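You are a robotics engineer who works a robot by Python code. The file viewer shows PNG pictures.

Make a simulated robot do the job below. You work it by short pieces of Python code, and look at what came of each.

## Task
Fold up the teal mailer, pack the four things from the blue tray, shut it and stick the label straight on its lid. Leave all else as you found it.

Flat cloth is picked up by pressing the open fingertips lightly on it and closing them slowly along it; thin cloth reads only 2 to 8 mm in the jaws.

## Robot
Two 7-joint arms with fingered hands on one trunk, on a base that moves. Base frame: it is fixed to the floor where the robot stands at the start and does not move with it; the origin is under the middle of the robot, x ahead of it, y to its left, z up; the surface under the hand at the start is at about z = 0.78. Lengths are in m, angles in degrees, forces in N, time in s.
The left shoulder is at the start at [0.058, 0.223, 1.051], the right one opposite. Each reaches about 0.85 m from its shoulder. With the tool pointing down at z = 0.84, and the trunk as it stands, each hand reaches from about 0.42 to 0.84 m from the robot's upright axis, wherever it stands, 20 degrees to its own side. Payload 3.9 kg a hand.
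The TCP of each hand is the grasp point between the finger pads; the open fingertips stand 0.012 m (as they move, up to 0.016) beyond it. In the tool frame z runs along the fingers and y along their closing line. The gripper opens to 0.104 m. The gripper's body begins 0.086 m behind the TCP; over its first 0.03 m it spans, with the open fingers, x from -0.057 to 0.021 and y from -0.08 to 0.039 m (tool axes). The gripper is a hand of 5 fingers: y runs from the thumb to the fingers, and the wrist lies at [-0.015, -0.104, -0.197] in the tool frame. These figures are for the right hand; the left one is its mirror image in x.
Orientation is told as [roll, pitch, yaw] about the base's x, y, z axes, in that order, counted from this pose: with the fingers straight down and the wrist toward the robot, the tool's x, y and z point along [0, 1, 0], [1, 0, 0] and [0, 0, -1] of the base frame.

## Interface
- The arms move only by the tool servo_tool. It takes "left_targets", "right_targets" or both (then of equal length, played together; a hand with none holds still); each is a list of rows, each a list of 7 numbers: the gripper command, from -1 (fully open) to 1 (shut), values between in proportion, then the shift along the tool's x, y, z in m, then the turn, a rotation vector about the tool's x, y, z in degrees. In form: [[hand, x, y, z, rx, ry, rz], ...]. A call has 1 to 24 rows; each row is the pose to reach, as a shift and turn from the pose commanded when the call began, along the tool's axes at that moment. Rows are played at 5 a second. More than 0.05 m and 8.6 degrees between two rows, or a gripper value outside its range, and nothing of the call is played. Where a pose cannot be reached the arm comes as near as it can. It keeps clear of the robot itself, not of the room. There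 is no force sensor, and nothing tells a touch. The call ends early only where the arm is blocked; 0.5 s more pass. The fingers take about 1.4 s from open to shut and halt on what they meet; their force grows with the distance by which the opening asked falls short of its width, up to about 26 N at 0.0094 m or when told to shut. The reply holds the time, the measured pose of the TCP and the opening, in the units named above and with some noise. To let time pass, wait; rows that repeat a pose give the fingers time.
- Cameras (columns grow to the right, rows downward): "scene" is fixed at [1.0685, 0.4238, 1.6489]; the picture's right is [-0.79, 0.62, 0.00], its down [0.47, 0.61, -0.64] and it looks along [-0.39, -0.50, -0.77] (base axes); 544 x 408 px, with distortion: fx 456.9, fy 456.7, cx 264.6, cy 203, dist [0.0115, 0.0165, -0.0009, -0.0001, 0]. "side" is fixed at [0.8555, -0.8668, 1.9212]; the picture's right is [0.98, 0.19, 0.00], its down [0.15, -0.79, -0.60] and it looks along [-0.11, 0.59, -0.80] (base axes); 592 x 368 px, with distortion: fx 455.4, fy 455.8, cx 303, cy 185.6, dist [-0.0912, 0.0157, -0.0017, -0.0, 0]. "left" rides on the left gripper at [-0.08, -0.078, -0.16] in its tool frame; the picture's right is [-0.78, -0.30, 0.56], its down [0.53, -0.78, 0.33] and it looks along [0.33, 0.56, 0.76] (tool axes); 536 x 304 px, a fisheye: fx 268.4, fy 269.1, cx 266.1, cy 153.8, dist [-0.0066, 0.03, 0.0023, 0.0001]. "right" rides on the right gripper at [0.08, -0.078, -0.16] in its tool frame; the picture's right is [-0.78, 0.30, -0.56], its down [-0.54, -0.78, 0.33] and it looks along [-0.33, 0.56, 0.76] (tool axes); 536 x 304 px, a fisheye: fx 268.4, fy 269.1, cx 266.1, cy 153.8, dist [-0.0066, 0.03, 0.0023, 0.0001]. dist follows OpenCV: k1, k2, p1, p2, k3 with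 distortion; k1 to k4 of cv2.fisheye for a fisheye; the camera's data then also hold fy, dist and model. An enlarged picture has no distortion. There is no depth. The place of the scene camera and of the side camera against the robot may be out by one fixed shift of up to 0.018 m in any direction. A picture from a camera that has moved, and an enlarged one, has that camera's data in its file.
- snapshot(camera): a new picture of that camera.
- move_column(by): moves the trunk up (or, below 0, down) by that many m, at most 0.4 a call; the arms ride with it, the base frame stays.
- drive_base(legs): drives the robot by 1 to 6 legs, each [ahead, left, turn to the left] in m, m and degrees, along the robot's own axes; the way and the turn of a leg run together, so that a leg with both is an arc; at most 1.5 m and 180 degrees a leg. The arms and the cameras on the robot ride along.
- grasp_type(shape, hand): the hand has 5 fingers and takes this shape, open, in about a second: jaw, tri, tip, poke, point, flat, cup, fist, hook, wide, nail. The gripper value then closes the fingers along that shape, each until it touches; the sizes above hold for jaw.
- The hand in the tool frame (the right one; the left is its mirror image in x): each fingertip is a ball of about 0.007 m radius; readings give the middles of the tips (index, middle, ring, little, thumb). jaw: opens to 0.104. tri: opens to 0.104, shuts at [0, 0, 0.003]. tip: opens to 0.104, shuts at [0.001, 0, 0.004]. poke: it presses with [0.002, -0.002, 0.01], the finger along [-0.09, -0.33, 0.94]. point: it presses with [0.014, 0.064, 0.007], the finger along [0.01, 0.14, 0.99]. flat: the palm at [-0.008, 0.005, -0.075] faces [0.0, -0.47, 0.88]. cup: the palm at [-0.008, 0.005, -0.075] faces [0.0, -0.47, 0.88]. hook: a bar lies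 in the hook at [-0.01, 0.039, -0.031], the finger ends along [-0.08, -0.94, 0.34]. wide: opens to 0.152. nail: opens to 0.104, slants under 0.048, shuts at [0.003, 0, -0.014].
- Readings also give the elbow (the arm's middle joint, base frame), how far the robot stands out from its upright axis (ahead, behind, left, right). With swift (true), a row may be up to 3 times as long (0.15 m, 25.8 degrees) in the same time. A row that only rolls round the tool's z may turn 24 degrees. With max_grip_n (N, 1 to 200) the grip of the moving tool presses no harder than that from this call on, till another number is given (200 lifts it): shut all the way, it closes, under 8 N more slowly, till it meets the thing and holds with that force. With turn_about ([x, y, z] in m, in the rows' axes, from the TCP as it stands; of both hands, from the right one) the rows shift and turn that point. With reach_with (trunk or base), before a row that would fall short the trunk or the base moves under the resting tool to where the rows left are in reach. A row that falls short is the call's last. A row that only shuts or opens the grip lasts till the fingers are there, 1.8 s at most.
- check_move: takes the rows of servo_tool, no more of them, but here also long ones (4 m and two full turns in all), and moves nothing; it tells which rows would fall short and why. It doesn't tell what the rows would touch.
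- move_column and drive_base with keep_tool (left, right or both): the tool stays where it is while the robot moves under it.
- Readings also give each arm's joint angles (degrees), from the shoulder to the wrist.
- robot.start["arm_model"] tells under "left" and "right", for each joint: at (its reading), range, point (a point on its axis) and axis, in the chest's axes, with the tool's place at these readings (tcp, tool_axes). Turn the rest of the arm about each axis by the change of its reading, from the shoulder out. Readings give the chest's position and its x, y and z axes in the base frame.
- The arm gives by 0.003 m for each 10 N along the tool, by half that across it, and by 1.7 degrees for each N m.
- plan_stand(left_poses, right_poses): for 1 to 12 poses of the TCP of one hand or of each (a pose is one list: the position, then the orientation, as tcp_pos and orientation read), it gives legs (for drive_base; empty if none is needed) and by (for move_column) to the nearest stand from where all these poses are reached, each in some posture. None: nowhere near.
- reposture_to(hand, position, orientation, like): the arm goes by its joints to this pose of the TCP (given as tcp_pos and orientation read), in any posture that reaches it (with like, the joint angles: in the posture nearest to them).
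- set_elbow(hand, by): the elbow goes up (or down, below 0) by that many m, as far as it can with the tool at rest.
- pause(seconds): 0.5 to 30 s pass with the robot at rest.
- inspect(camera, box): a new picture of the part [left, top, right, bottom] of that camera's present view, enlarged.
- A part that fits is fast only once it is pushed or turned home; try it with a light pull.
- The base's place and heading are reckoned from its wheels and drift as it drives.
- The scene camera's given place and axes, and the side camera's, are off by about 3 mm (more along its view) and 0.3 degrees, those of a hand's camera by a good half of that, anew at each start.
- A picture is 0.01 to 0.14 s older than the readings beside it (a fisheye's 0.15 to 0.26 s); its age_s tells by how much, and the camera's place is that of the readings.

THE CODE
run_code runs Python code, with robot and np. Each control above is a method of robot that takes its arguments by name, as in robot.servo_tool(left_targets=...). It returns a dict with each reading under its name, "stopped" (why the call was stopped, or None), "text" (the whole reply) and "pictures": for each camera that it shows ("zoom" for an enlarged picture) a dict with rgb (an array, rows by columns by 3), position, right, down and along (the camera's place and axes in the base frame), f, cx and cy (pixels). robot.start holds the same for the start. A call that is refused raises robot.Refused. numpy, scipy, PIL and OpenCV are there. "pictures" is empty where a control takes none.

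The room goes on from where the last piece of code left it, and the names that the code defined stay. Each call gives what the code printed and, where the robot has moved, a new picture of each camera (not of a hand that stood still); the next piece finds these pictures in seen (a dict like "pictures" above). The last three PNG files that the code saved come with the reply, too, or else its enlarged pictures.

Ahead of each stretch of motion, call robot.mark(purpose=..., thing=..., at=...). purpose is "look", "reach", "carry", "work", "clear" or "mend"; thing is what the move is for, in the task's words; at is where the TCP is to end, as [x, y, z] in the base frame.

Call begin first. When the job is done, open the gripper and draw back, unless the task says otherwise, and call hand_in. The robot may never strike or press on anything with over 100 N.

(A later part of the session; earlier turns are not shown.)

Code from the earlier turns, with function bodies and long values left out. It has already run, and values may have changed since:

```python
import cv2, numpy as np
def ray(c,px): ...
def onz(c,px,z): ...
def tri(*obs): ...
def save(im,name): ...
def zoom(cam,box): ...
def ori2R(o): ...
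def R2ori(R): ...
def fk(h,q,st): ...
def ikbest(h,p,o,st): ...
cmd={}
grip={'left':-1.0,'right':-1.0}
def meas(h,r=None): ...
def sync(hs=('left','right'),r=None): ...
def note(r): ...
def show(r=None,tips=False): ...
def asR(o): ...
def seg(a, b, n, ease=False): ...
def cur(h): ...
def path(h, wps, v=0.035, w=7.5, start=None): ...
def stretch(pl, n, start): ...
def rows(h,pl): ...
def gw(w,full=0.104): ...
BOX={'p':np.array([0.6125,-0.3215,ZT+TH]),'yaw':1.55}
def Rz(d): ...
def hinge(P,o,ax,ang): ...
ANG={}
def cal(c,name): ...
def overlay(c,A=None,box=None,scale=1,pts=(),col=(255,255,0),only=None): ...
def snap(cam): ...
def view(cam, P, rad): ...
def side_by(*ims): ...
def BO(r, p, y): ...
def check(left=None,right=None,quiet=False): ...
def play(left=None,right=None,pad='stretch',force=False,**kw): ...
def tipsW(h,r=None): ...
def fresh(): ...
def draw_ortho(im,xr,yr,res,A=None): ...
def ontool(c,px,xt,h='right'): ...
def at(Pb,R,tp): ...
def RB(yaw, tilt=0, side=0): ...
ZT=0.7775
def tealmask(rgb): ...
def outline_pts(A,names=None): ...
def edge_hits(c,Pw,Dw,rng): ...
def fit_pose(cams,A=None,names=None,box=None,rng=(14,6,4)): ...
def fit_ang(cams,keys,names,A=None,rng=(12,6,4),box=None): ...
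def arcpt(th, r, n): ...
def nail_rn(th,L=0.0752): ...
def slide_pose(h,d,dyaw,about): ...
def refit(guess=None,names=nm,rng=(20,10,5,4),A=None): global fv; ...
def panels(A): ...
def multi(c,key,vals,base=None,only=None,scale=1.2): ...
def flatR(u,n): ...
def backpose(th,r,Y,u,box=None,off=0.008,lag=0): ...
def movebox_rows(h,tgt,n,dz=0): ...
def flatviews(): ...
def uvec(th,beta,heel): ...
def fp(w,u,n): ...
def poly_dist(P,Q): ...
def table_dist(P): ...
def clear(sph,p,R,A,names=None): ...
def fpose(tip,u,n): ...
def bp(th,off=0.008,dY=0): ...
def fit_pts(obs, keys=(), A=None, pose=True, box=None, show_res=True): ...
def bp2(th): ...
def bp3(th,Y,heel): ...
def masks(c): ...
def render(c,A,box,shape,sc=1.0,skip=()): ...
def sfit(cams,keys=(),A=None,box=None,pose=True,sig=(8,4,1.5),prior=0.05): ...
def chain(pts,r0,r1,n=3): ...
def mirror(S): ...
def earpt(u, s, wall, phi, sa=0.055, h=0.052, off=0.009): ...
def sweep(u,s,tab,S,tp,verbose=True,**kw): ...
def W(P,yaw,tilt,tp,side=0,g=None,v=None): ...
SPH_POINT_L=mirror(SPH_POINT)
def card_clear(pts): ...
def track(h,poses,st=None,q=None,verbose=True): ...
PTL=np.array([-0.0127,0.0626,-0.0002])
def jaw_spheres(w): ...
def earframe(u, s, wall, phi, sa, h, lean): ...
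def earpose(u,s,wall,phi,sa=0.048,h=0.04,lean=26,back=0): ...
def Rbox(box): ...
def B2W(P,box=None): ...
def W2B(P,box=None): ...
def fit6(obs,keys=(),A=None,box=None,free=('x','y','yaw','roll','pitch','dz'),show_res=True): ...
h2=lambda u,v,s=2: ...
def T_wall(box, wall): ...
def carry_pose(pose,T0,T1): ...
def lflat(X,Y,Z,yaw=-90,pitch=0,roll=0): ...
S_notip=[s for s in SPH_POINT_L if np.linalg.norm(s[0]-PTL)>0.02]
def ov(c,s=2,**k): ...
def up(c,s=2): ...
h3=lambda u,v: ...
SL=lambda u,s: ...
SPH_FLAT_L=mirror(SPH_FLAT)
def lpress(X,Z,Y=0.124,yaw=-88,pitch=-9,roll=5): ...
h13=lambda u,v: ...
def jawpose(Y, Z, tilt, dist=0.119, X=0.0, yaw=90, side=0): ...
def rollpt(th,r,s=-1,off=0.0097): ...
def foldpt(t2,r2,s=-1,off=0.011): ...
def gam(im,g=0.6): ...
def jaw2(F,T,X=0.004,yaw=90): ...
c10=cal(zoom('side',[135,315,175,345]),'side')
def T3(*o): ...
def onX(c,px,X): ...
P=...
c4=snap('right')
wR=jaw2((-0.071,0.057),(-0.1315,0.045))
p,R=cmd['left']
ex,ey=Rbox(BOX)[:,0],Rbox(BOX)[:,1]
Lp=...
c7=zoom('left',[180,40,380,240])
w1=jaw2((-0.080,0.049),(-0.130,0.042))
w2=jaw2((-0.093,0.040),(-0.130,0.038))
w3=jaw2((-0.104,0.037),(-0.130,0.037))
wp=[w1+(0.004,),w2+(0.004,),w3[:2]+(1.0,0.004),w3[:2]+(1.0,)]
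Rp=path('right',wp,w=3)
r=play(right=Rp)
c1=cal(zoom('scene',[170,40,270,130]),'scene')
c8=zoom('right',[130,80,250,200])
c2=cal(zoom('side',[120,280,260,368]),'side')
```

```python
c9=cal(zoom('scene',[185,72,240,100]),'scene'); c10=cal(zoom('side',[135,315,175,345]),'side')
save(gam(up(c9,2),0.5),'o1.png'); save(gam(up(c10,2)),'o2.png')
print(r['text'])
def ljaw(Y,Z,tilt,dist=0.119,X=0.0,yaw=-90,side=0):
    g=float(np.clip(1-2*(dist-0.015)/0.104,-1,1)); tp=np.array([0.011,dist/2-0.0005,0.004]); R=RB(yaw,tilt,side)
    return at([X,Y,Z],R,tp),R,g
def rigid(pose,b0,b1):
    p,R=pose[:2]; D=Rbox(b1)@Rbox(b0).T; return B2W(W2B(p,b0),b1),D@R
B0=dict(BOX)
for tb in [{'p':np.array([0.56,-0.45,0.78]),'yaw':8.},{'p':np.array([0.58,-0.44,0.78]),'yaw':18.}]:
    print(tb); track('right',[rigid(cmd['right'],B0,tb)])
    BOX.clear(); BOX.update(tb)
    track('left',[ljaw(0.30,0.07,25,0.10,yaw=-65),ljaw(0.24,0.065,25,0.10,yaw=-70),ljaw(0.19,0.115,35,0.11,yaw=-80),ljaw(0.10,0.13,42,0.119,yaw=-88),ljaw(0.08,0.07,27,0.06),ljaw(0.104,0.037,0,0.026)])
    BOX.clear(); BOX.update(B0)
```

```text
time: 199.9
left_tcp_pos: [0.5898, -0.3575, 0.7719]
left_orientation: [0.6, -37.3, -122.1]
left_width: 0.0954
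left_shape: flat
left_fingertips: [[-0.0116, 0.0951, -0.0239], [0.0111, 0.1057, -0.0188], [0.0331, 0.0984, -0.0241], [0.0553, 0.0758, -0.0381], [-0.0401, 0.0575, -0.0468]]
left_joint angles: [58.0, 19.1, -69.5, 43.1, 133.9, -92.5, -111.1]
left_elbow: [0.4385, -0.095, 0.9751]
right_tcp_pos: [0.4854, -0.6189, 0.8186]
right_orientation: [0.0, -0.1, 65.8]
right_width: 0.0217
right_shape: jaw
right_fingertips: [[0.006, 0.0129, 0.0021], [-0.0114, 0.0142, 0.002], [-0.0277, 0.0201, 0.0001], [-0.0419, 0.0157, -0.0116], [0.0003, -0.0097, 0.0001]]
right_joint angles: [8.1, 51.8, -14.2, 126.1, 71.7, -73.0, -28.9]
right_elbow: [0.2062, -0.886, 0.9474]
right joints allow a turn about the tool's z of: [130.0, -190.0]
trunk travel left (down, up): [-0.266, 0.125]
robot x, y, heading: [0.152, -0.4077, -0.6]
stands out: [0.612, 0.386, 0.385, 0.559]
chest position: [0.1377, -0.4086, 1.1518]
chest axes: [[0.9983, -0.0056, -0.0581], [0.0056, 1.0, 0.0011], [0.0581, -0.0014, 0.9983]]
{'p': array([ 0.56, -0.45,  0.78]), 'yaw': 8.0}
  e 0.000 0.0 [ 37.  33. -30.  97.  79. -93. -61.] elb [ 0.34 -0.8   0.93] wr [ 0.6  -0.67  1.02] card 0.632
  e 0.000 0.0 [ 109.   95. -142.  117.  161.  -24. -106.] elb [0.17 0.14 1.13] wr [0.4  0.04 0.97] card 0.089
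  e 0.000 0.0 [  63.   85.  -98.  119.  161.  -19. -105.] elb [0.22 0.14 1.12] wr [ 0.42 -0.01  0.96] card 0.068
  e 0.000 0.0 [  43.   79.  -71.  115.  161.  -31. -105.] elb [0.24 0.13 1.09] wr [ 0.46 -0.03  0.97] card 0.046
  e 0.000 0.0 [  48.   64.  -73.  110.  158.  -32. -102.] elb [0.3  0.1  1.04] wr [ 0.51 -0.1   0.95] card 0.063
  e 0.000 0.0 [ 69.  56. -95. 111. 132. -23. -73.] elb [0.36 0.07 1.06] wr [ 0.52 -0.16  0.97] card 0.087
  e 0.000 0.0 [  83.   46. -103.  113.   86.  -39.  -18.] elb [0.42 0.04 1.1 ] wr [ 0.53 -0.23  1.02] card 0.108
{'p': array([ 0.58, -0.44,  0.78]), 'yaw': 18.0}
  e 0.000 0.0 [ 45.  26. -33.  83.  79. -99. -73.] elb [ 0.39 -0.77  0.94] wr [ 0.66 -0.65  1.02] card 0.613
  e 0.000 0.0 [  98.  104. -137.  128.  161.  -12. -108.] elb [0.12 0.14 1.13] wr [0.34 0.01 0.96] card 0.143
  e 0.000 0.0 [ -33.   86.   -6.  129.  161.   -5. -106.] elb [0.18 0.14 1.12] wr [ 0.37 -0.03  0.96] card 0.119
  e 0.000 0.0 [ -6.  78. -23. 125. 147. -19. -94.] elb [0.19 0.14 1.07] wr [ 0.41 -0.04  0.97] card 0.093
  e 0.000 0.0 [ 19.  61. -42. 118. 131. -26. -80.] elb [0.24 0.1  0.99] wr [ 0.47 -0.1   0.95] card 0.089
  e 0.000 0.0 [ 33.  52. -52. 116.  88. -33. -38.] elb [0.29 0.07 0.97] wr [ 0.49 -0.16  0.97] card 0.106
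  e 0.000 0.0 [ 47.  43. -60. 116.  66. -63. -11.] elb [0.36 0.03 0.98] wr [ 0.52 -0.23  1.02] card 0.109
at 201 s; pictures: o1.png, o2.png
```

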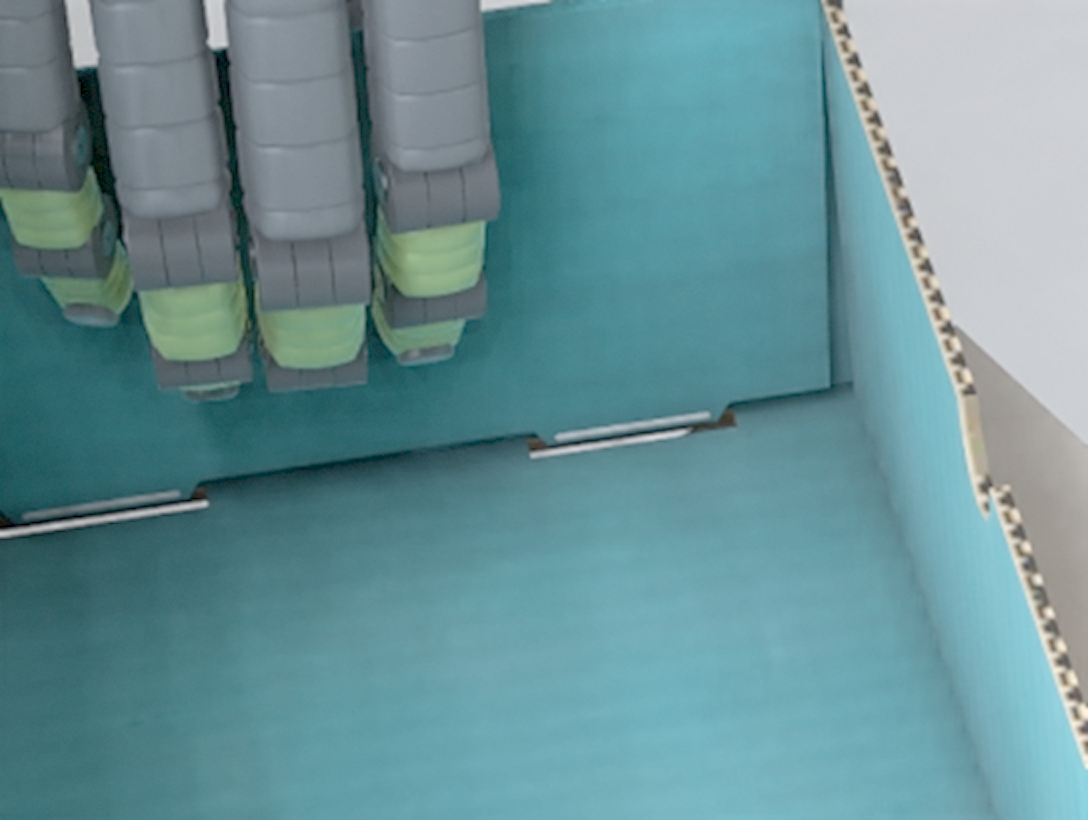

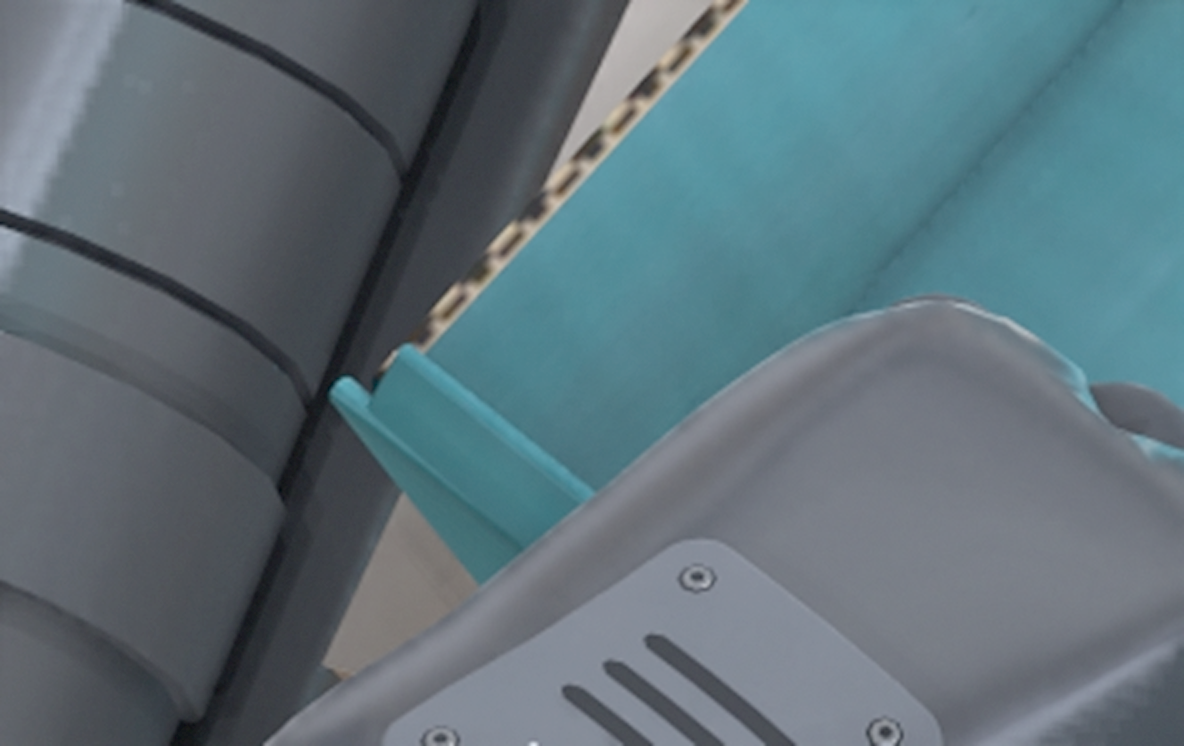

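```python
p,R=cmd['right']; PRE=(p.copy(),R.copy())
R2=RB(90,-5)
Rp=path('right',[(p+[0,0,-0.011],R2,1.0,0.003)],w=2); print(len(Rp))
robot.mark(purpose='work',thing='right inner wall of the teal mailer',at=Rp[-1][0].tolist())
r=play(right=Rp); show(); print(W2B(tipsW('right')).round(4))
c9=cal(zoom('scene',[185,72,240,100]),'scene'); c10=cal(zoom('side',[135,315,175,345]),'side')
save(gam(up(c9,1.5),0.5),'o1.png'); save(gam(up(c10,1.5)),'o2.png')
```

```text
4
t 202.1 stopped None base [0.1521, -0.4077, -0.6] chest [0.1353, -0.4078, 1.1513]
  left [ 0.5882 -0.3571  0.7734] [1.3, -37.5, -122.3] w 0.0954 d(mm) [-1.4 -1.2  4.7] da 0.7 q [  58   19  -69   43  134  -92 -111] elb [ 0.44 -0.09  0.97]
  right [ 0.4844 -0.6184  0.8169] [-0.3, 4.3, 66.0] w 0.0096 d(mm) [-0.1  0.5  9.4] da 0.8 q [ 13  51 -18 126  68 -78 -26] elb [ 0.23 -0.88  0.94]
[[-0.0151 -0.1068  0.036 ]
 [ 0.0045 -0.1062  0.0353]
 [ 0.0197 -0.1043  0.0399]
 [ 0.0352 -0.1049  0.0522]
 [-0.0073 -0.1253  0.0391]]
at 202 s; pictures: scene, right, side, o1.png, o2.png
```

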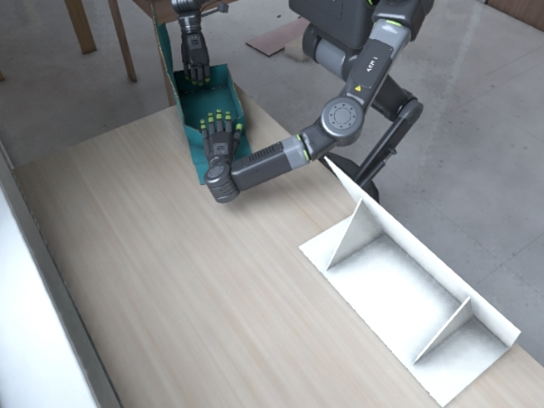

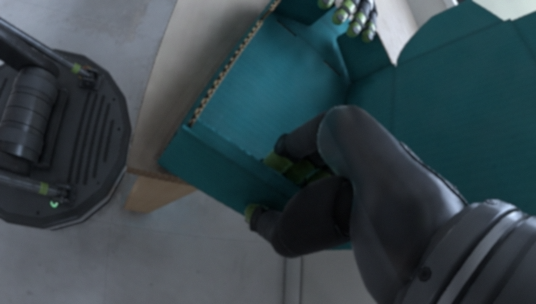

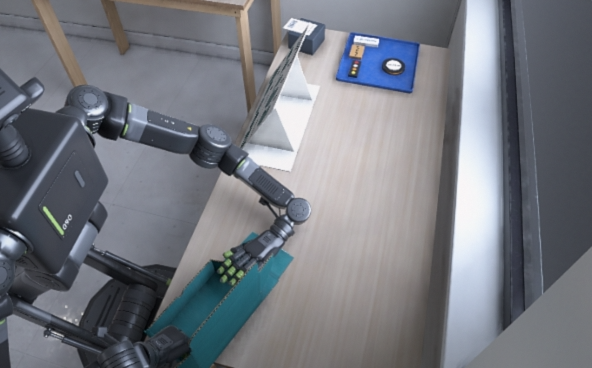

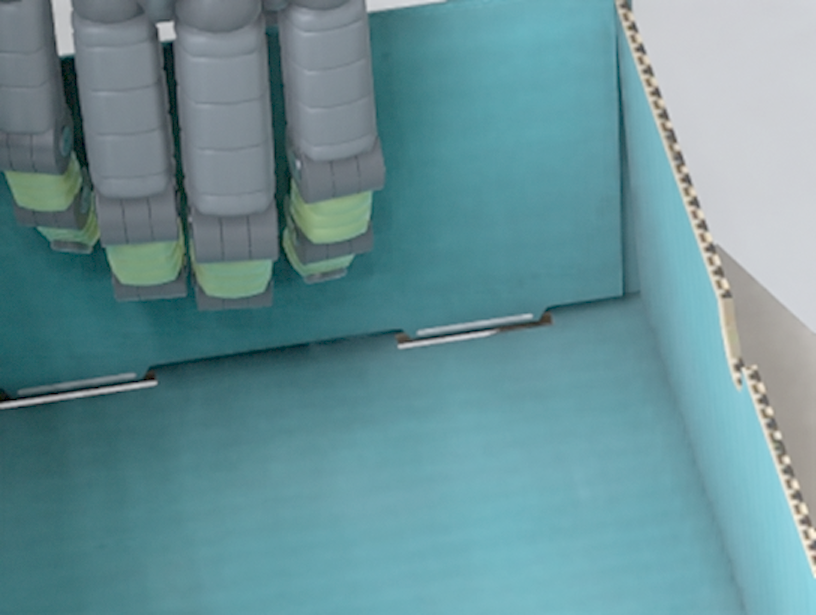

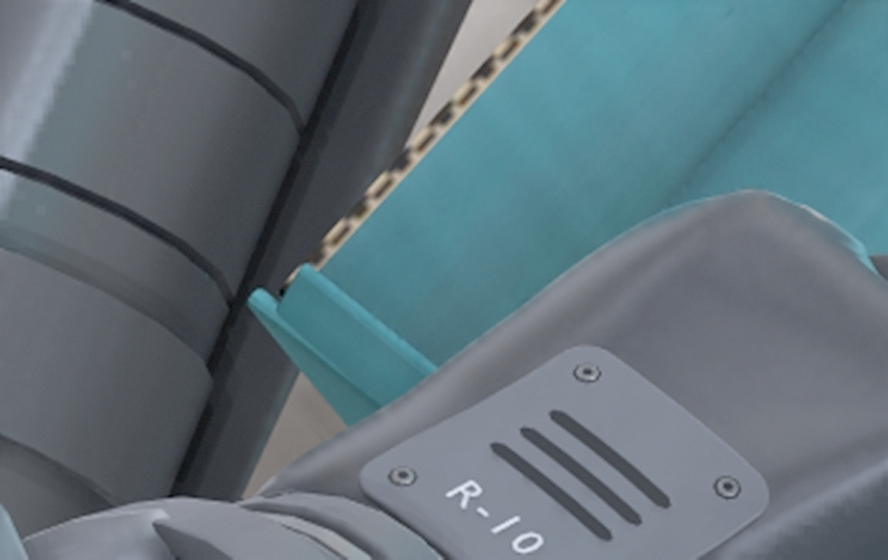

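```python
NEW={'p':np.array([0.57,-0.445,BOX['p'][2]]),'yaw':12.}
p,R=cmd['left']; ex,ey=Rbox(BOX)[:,0],Rbox(BOX)[:,1]
hov=(np.array([0.44,-0.36,0.93]),ori2R([0,-15,-55]))
Lp=path('left',[(p+[0,0,0.022],R,None,0.012),(p+[0,0,0.05]-ex*0.03,R,None,0.025),hov+(None,0.04)],w=8)
Rp=path('right',[(PRE[0]+[0,0,-0.001],PRE[1],1.0,0.005)],w=3)
A={**ANG,'eFL':75,'eBL':50}
for q in Lp: print({k:v for k,v in clear(SPH_FLAT_L,q[0],q[1],A).items() if v<25},end=' ')
track('left',Lp[3::3])
robot.mark(purpose='clear',thing='left ears of the teal mailer',at=hov[0].tolist())
r=play(Lp,Rp,pad='hold'); 
r=note(robot.grasp_type(shape='point',hand='left')); grip['left']=-1.0; show()
c1=cal(zoom('scene',[150,30,300,180]),'scene'); c2=cal(zoom('side',[110,200,330,368]),'side')
save(ov(c1,2,A=A),'o1.png'); save(ov(c2,2,A=A),'o2.png'); save(ov(snap('left'),2,A=A),'o3.png')
```

```text
{'eFL': -1, 'eBL': 1} {'eFL': 8, 'eBL': 9} {'eFL': 20} {} {} {} {} {} {} {} {} {} {}   e 0.000 0.0 [  57.   29.  -68.   63.  136.  -87. -101.] elb [ 0.42 -0.04  0.98] wr [ 0.68 -0.18  0.91] card 0.062
  e 0.000 0.0 [ 54.  48. -69. 100. 128. -53. -75.] elb [0.36 0.05 1.01] wr [ 0.57 -0.17  0.97] card 0.070
  e 0.000 0.0 [ 49.  58. -64. 129.  85. -37. -20.] elb [0.32 0.08 1.02] wr [ 0.46 -0.18  1.04] card 0.138
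  e 0.009 11.1 [ 35.  40. -37. 141.  62. -76.  14.] elb [0.33 0.02 0.94] wr [ 0.42 -0.22  1.1 ] card 0.139
left left hand would fall short: row 13 (row 13: joint 4 at its end (1 is at the shoulder); short by 0.021 m and 8.0 degrees; the last pose is in reach with the trunk moved by 0.1 m; with reach_with the robot looks for a place from which the rows are in reach)
Traceback (most recent call last):
  File "code119", line 10, in <module>
    r=play(Lp,Rp,pad='hold');
  File "code15", line 11, in play
    if not force and not check(left,right): raise RuntimeError('not in reach; nothing played')
                                            ^^^^^^^^^^^^^^^^^^^^^^^^^^^^^^^^^^^^^^^^^^^^^^^^^^
RuntimeError: not in reach; nothing played
at 202 s; pictures: scene, side
```

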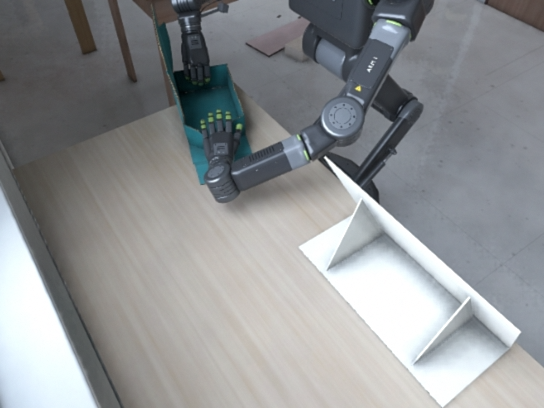

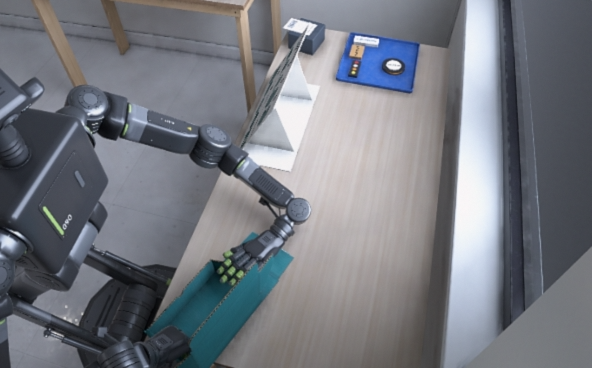

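```python
def world_spheres(S,pose): return np.array([s[0] for s in S])@pose[1].T+pose[0],np.array([s[1] for s in S])
def hh(S1,p1,S2,p2):
    C1,r1=world_spheres(S1,p1); C2,r2=world_spheres(S2,p2); return round(float((np.linalg.norm(C1[:,None]-C2[None],axis=2)-r1[:,None]-r2[None]).min())*1000)
B0=dict(BOX); rN=rigid(PRE,B0,NEW)
BOX.clear(); BOX.update(NEW)
for yaw,tilt in [(-30,10),(-45,5),(-60,5),(-20,5),(-45,15)]:
    R=RB(yaw,tilt); p=at([-0.057,-0.117,0.089],R,PTL)
    print(yaw,tilt,p.round(3),R2ori(R).round(0),'hands',hh(SPH_POINT_L,(p,R),jaw_spheres(0.008),rN),{k:v for k,v in clear(S_notip,p,R,A).items() if v<25}); track('left',[(p,R)])
BOX.clear(); BOX.update(B0)
hov=(np.array([0.475,-0.45,0.895]),ori2R([0,-10,-45])); track('left',[hov])
print(clear(SPH_FLAT_L,*hov,A)); print(hh(SPH_FLAT_L,hov,jaw_spheres(0.008),PRE),hh(SPH_POINT_L,hov,jaw_spheres(0.008),rN))
BOX.clear(); BOX.update(NEW); print(clear(SPH_POINT_L,*hov,A)); BOX.clear(); BOX.update(B0)
```

```text
-30 10 [ 0.484 -0.54   0.855] [  0. -10. -18.] hands 26 {'F': 21}
  e 0.000 0.0 [ 25.  -8. -65. 115. -19. -99.  42.] elb [ 0.3  -0.25  0.85] wr [ 0.36 -0.48  1.03] card 0.269
-45 5 [ 0.493 -0.527  0.861] [  0.  -5. -33.] hands 22 {}
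  e 0.000 0.0 [ 36.   0. -63. 117.   6. -96.  39.] elb [ 0.36 -0.2   0.88] wr [ 0.4  -0.45  1.05] card 0.207
-60 5 [ 0.506 -0.516  0.861] [  0.  -5. -48.] hands 20 {}
  e 0.000 0.0 [ 39.   6. -59. 117.  21. -87.  25.] elb [ 0.38 -0.17  0.89] wr [ 0.44 -0.42  1.05] card 0.174
-20 5 [ 0.479 -0.55   0.861] [ 0. -5. -8.] hands 25 {}
  e 0.000 0.0 [  34.  -11.  -69.  110.  -14. -111.   57.] elb [ 0.34 -0.27  0.88] wr [ 0.36 -0.52  1.05] card 0.275
-45 15 [ 0.495 -0.528  0.85 ] [ -0. -15. -33.] hands 26 {'F': 18}
  e 0.000 0.0 [ 10.  -8. -50. 121. -15. -81.  14.] elb [ 0.22 -0.24  0.83] wr [ 0.38 -0.43  1.01] card 0.309
  e 0.000 0.0 [ 21.   4. -43. 135.  13. -97.  10.] elb [ 0.29 -0.17  0.84] wr [ 0.39 -0.34  1.07] card 0.215
{'base': 139, 'F': 86, 'eFL': 106, 'eFR': 124, 'B': 91, 'eBL': 121, 'eBR': 133, 'lid': 63, 'tuck': 100, 'wL': 92, 'wR': 126, 'oL': 158, 'iL': 202, 'oR': 122, 'iR': 118, 'table': 141}
67 51
{'base': 121, 'F': 46, 'eFL': 104, 'eFR': 82, 'B': 144, 'eBL': 165, 'eBR': 117, 'lid': 122, 'tuck': 129, 'wL': 145, 'wR': 156, 'oL': 164, 'iL': 215, 'oR': 81, 'iR': 76, 'table': 124}
at 202 s; pictures: none, as the robot has not moved
```

```python
p,R=cmd['left']; ex,ey=Rbox(BOX)[:,0],Rbox(BOX)[:,1]
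hov=(np.array([0.485,-0.455,0.89]),ori2R([0,-10,-48]))
Lp=path('left',[(p+[0,0,0.022],R,None,0.012),(p+[0,0,0.05]-ex*0.03,R,None,0.025),hov+(None,0.04)],w=8)
Rp=path('right',[(PRE[0]+[0,0,-0.001],PRE[1],1.0,0.005)],w=3)
for q in Lp: print({k:v for k,v in clear(SPH_FLAT_L,q[0],q[1],A).items() if v<25},end=' ')
robot.mark(purpose='reach',thing='top of the right side wall of the teal mailer',at=hov[0].tolist())
r=play(Lp,Rp,pad='hold'); 
r=note(robot.grasp_type(shape='point',hand='left')); grip['left']=-1.0; show()
c1=cal(zoom('scene',[150,30,300,180]),'scene'); c2=cal(zoom('side',[110,200,330,368]),'side')
save(ov(c1,2,A=A),'o1.png'); save(ov(c2,2,A=A),'o2.png'); save(ov(snap('left'),2,A=A),'o3.png')
```

```text
{'eFL': -1, 'eBL': 1} {'eFL': 8, 'eBL': 9} {'eFL': 20} {} {} {} {} {} {} {} {} {} {} {} t 206.7 stopped None base [0.1521, -0.4077, -0.6] chest [0.1353, -0.408, 1.1522]
  left [ 0.4846 -0.455   0.893 ] [0.0, -10.4, -48.3] w 0.0001 d(mm) [-0.4  0.   3. ] da 0.5 q [ 62  28 -79 133  30 -74  52] elb [ 0.43 -0.04  1.  ]
  right [ 0.483  -0.6195  0.8192] [0.1, -0.1, 66.1] w 0.0082 d(mm) [-1.5 -0.6  1.7] da 0.3 q [  8  52 -15 126  72 -73 -29] elb [ 0.21 -0.88  0.95]
at 207 s; pictures: scene, right, left, side, o1.png, o2.png, o3.png
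```

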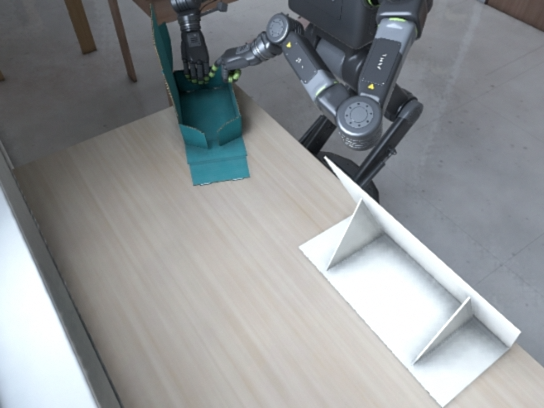

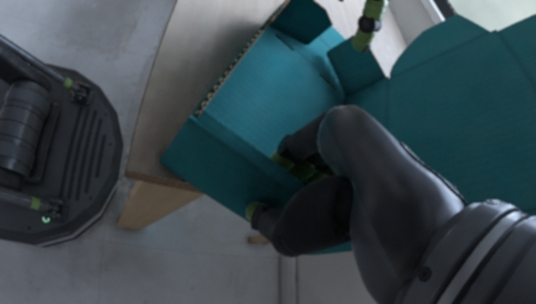

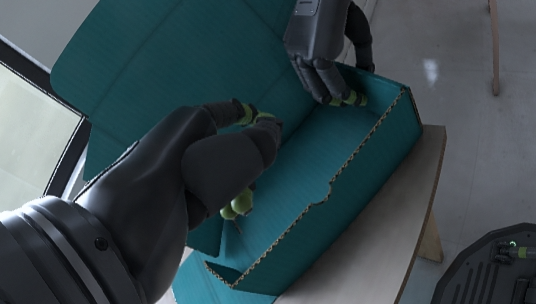

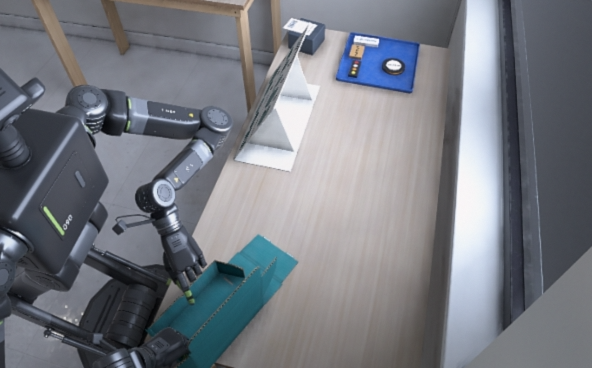

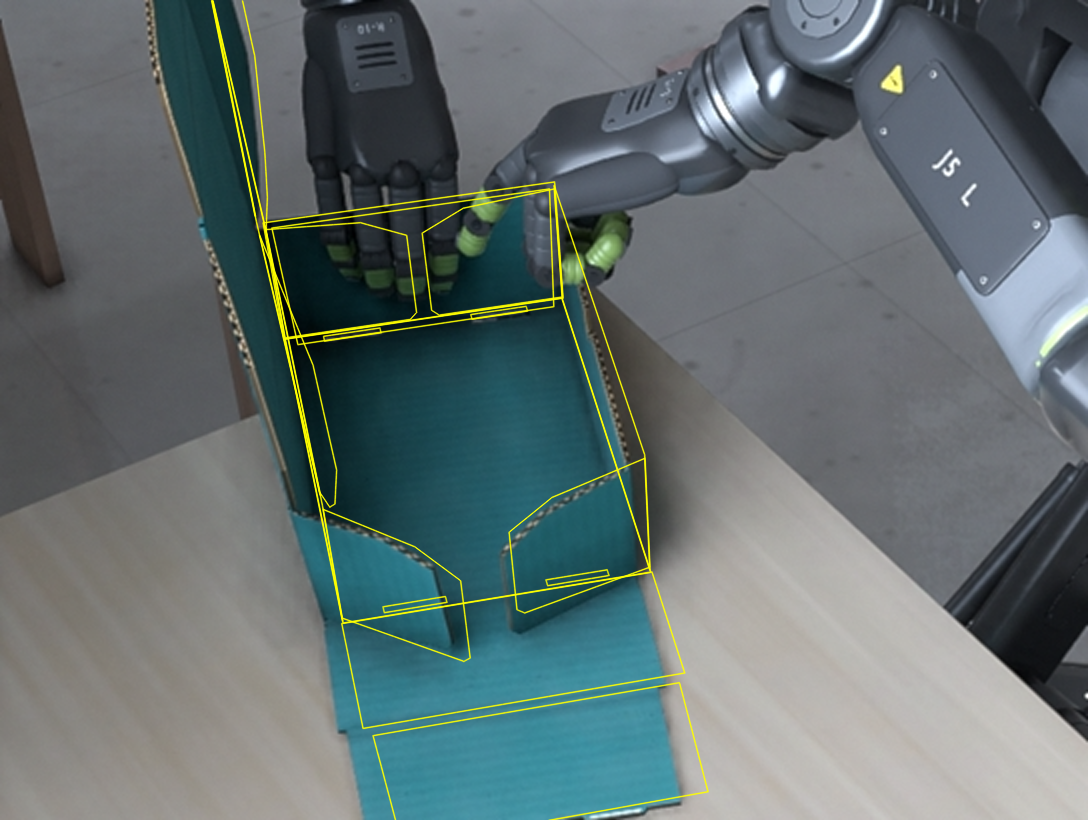

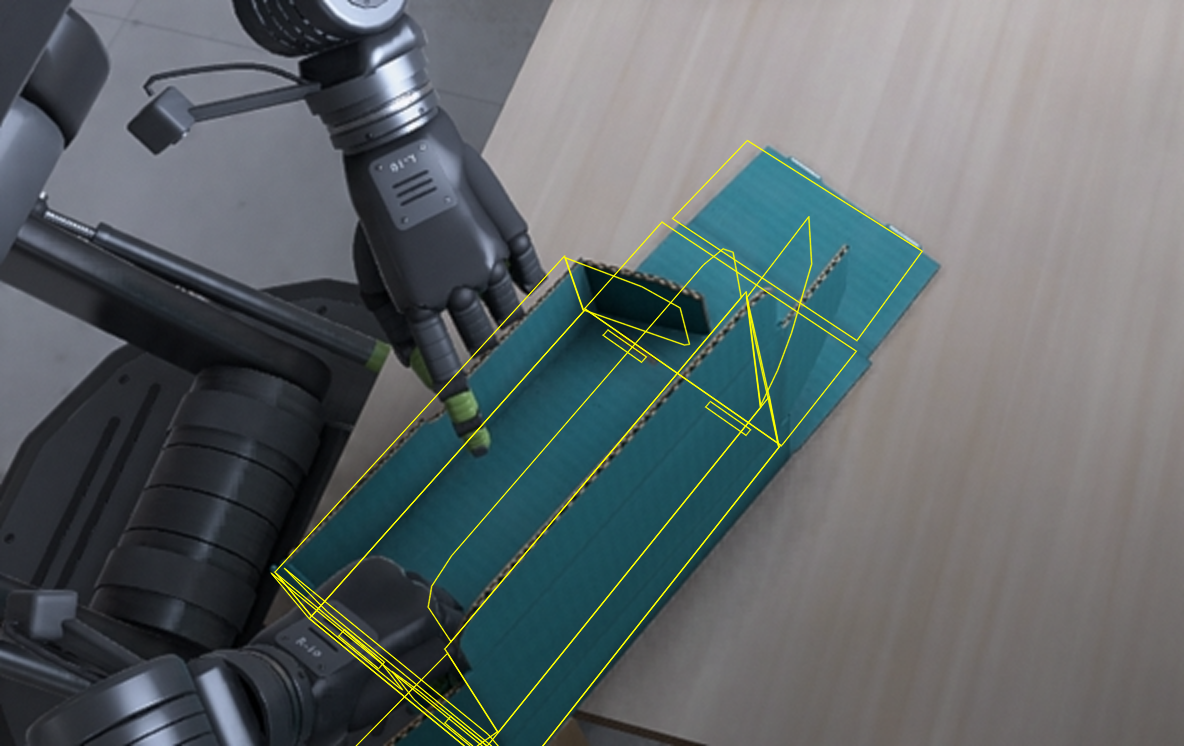

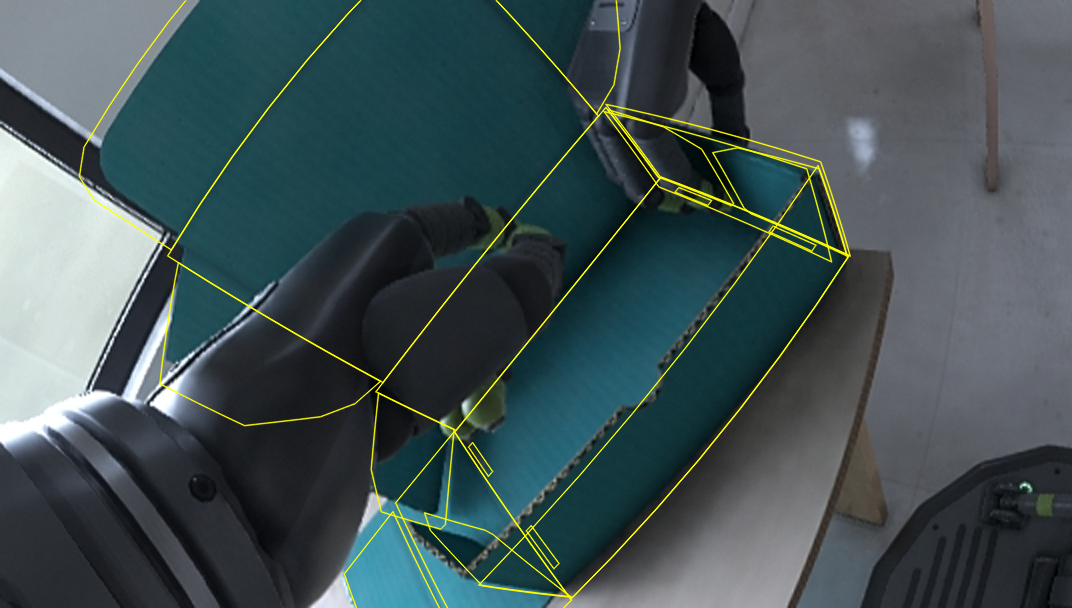

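```python
ANG.update({'eFL':65,'eBL':48,'B':86,'F':90,'eFR':90,'eBR':90})
fv=flatviews(); b,a=sfit(fv,('B','eFL','eBL','lid'))
BOX.update(b); ANG.update(a)
B0=dict(BOX); PR0=(cmd['right'][0]+[0,0,0.002],cmd['right'][1])
n=12; Rp=[]; boxes=[]
for i in range(1,n+1):
    t=i/n; s=0.5*t+0.5*t*t*(3-2*t); bb={'p':B0['p']+(NEW['p']-B0['p'])*s,'yaw':B0['yaw']+(NEW['yaw']-B0['yaw'])*s}
    boxes.append(bb); Rp.append(rigid(PR0,B0,bb)+(1.0,))
BOX.clear(); BOX.update(NEW)
RLp=RB(-55,8); pL=at([-0.057,-0.112,0.112],RLp,PTL)
Lp=seg(cur('left'),(pL,RLp,-1.0),n)
for bb,l,rr in zip(boxes,Lp,Rp):
    BOX.update(bb); print(hh(SPH_POINT_L,l,jaw_spheres(0.008),rr),{k:v for k,v in clear(SPH_POINT_L,l[0],l[1],ANG).items() if v<20},end=' ')
robot.mark(purpose='carry',thing='teal mailer',at=Rp[-1][0].tolist())
r=play(Lp,Rp); show()
def boxviews(): return [cal(zoom('scene',[100,20,330,210]),'scene'),cal(zoom('side',[130,190,400,368]),'side')]
fv=boxviews(); b,a=sfit(fv,('B','eFL','eBL','lid'))
BOX.update(b); ANG.update(a)
save(side_by(overlay(fv[0]),overlay(fv[1])),'o1.png'); save(np.vstack([ov(snap('left'),2),ov(snap('right'),2)]),'o3.png')
```

```text
sfit [ 0.5442 -0.5171  0.7802] -25.91 {'B': 88.3, 'eFL': 74.3, 'eBL': 48.0, 'lid': -4.3} cost 720
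58 {} 49 {} 40 {} 30 {} 19 {} 9 {} 1 {} -1 {} 0 {} 5 {} 12 {} 18 {} t 210.3 stopped None base [0.1521, -0.4076, -0.6] chest [0.1384, -0.4071, 1.1502]
  left [ 0.5003 -0.5138  0.8841] [-0.1, -8.1, -42.9] w 0.0001 d(mm) [-0.6  1.1  3.5] da 0.2 q [ 63  15 -80 122  27 -81  56] elb [ 0.46 -0.12  0.99]
  right [ 0.5851 -0.5628  0.8189] [0.4, -0.1, 103.6] w 0.0077 d(mm) [-0.4 -0.7 -0.6] da 0.5 q [ 43  32 -35  91  83 -94 -66] elb [ 0.37 -0.8   0.94]
sfit [ 0.5806 -0.4469  0.7802] 5.19 {'B': 85.9, 'eFL': 72.3, 'eBL': 48.0, 'lid': -2.7} cost 600
at 210 s; pictures: scene, right, left, side, o1.png, o3.png
```

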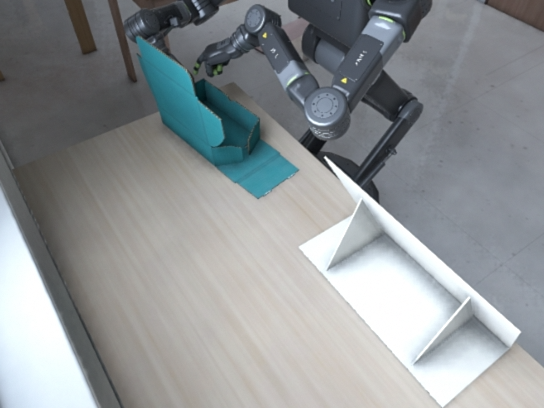

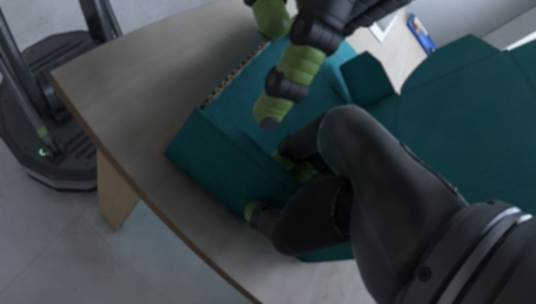

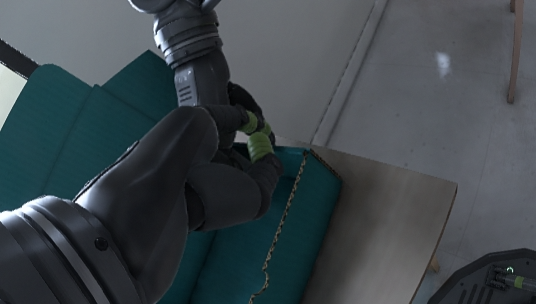

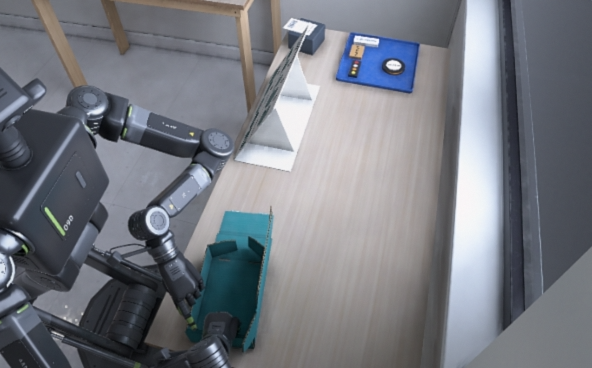

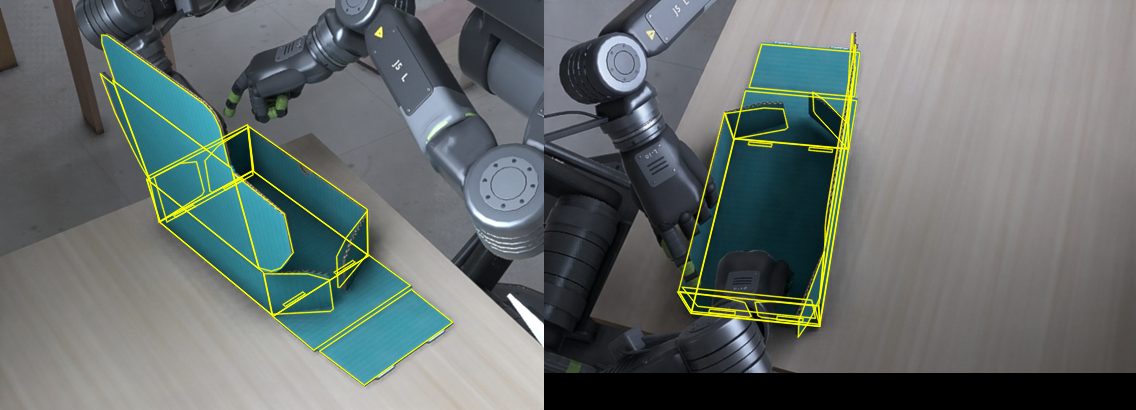

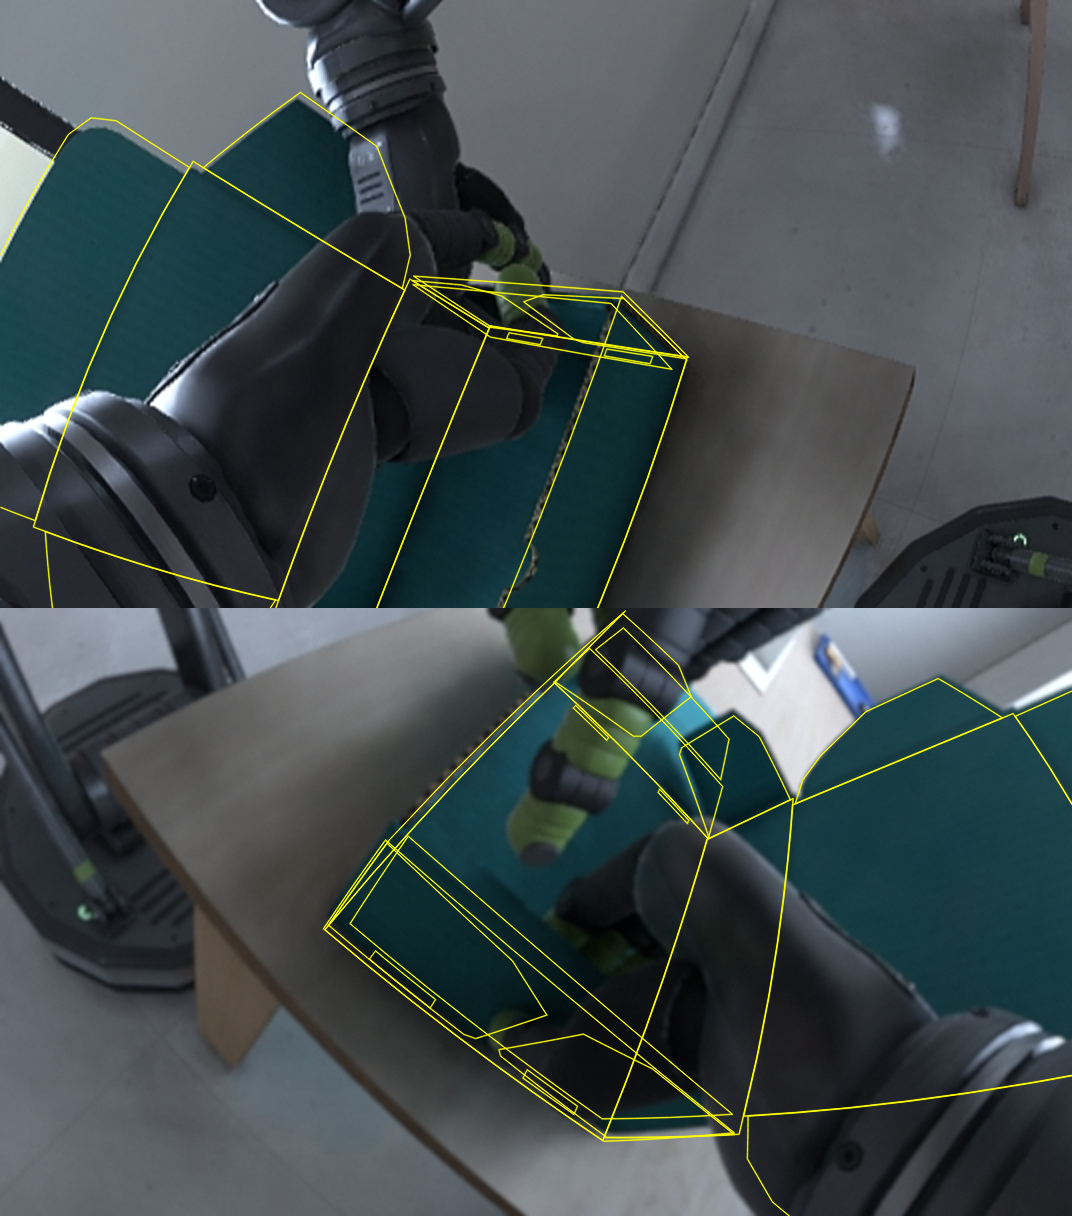

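```python
c8=zoom('right',[160,70,280,190]); c7=zoom('left',[250,110,350,210])
tp=tipsW('left'); print(W2B(tp).round(4), W2B(tipsW('right')).round(4))
pts=[B2W([-0.076,-0.1145,0.083]),B2W([-0.05,-0.1145,0.083]),B2W([-0.08,-0.121,0.080]),tp[0]]
save(gam(ov(c8,1.6,pts=pts,only=())),'o1.png'); save(gam(ov(c7,1.6,pts=pts,only=())),'o2.png')
```

```text
[[-0.0551 -0.1146  0.116 ]
 [-0.0888 -0.0412  0.1622]
 [-0.0807 -0.0283  0.1681]
 [-0.071  -0.0207  0.1715]
 [-0.0819 -0.0909  0.1369]] [[-0.0122 -0.1056  0.0385]
 [ 0.0045 -0.1047  0.0387]
 [ 0.0194 -0.104   0.0423]
 [ 0.035  -0.1015  0.0543]
 [-0.0061 -0.1239  0.0407]]
at 210 s; pictures: o1.png, o2.png
```

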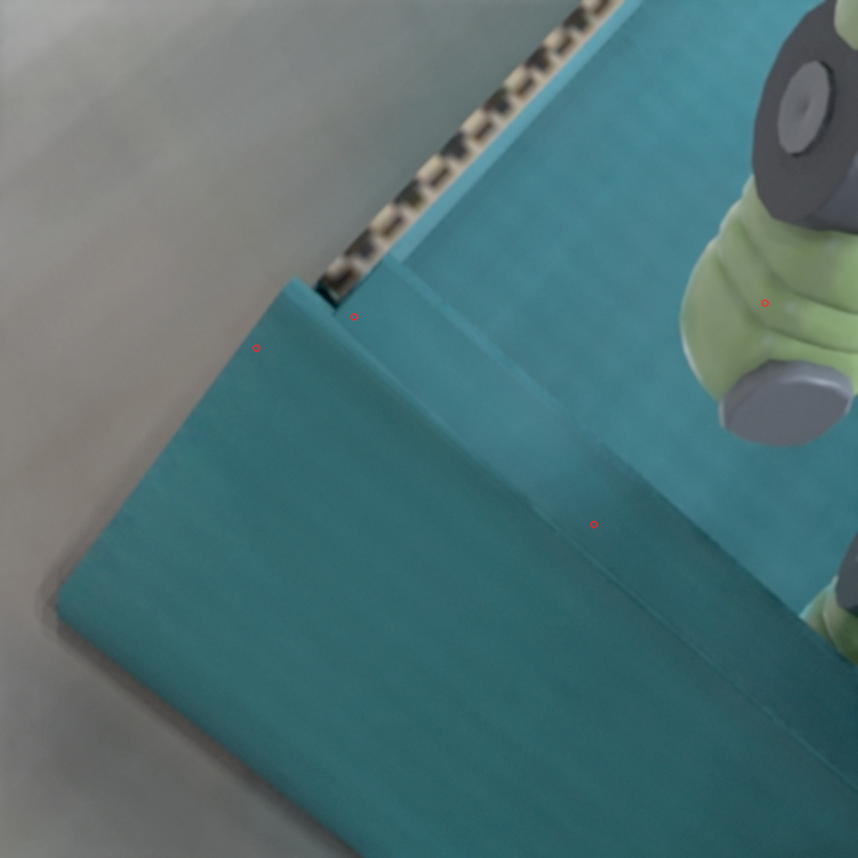

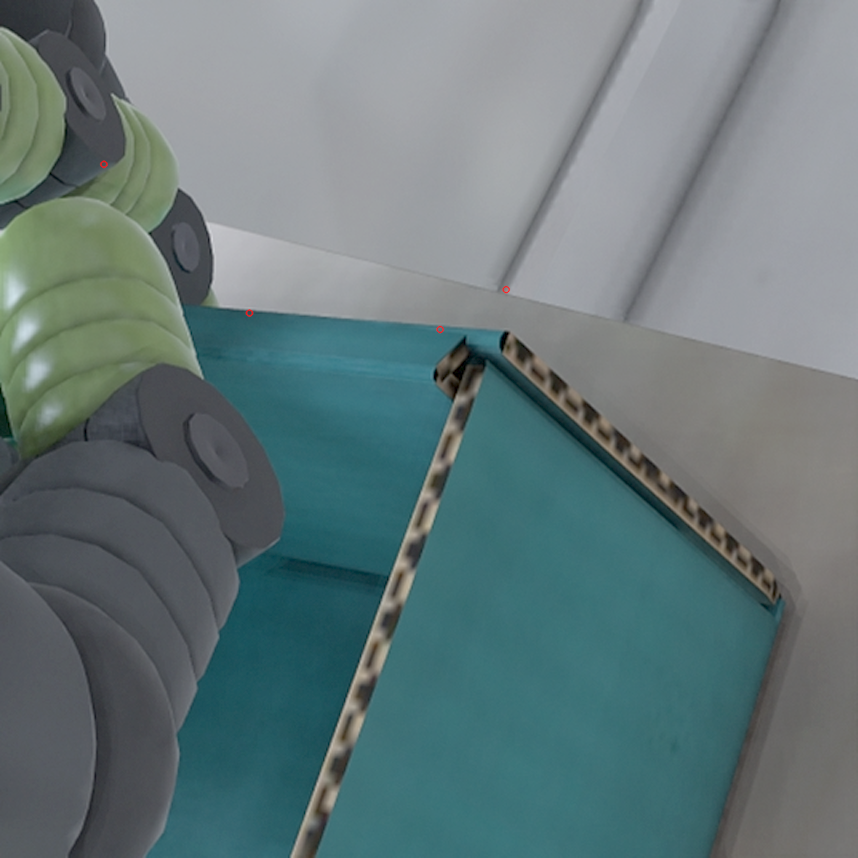

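```python
h16=lambda u,v:h2(u,v,1.6)
for k,a,b in [('outer top',(291,281),(505,333)),('spine inner',(388,256),(436,372)),('spine outer',(335,310),(467,339)),('base corner',(58,610),(780,600))]:
    print(k,W2B(T3((c8,h16(*a)),(c7,h16(*b)))).round(4))
c11=zoom('left',[272,160,312,200]); c12=zoom('left',[292,140,322,170])
save(side_by(gam(up(c11,1.4),0.5),gam(up(c12,1.4),0.6)),'o1.png')
```

```text
outer top [-0.082  -0.1152  0.0813]
spine inner [-0.0777 -0.1089  0.0842]
spine outer [-0.0779 -0.1143  0.0812]
base corner [-0.0807 -0.1159  0.0055]
at 210 s; pictures: o1.png
```

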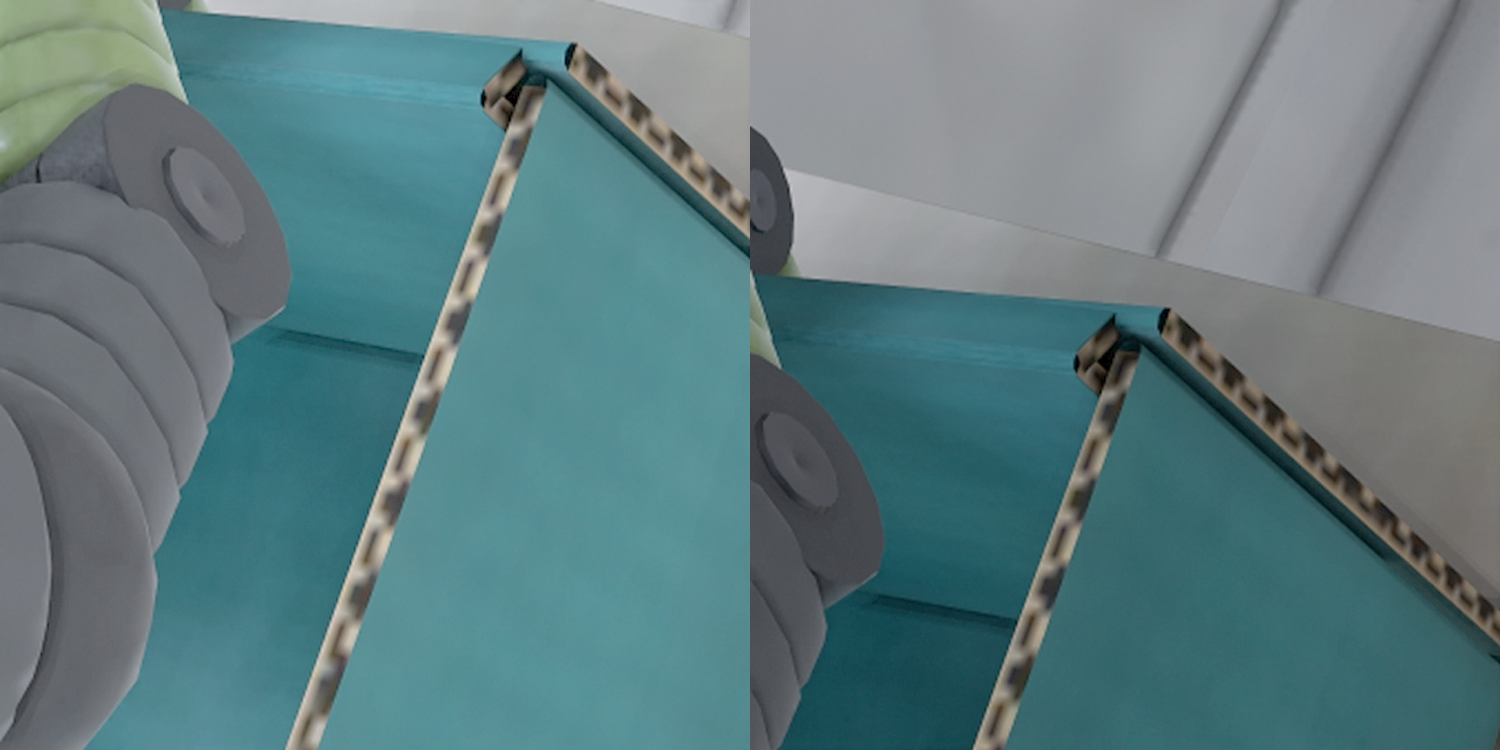

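```python
RLp=cmd['left'][1]; tp0=tipsW('left')[0]; PTm=RLp.T@(tp0-cmd['left'][0]); print(PTm)   # includes the arm's own offset
Lp=path('left',[(at([-0.052,-0.1108,0.097],RLp,PTm),RLp,None,0.01),(at([-0.052,-0.1108,0.088],RLp,PTm),RLp,None,0.005),(at([-0.052,-0.1108,0.0775],RLp,PTm),RLp,None,0.003)])
Rp=path('right',[(cmd['right'][0]+[0,0,-0.004],None,1.0,0.002)])
robot.mark(purpose='work',thing='top of the right side wall of the teal mailer',at=Lp[-1][0].tolist())
r=play(Lp,Rp,pad='hold'); show(); print(W2B(tipsW('left'))[0].round(4))
c8=zoom('right',[160,70,280,190]); c7=zoom('left',[250,110,350,210])
save(side_by(gam(up(c8,1.4)),gam(up(c7,1.4))),'o1.png')
```

```text
[-0.0133  0.0619 -0.0044]
t 212.4 stopped None base [0.1521, -0.4077, -0.6] chest [0.1374, -0.4072, 1.1502]
  left [ 0.5028 -0.512   0.849 ] [-0.3, -9.5, -43.1] w 0.0001 d(mm) [-0.8 -1.2  6.9] da 1.5 q [ 59  17 -83 121  21 -76  56] elb [ 0.44 -0.11  0.97]
  right [ 0.5845 -0.5623  0.8184] [0.0, -0.3, 103.7] w 0.0077 d(mm) [-1.  -0.2  2.9] da 0.3 q [ 42  32 -35  91  83 -94 -66] elb [ 0.36 -0.8   0.94]
[-0.0498 -0.1179  0.0848]
at 212 s; pictures: scene, left, side, o1.png
```

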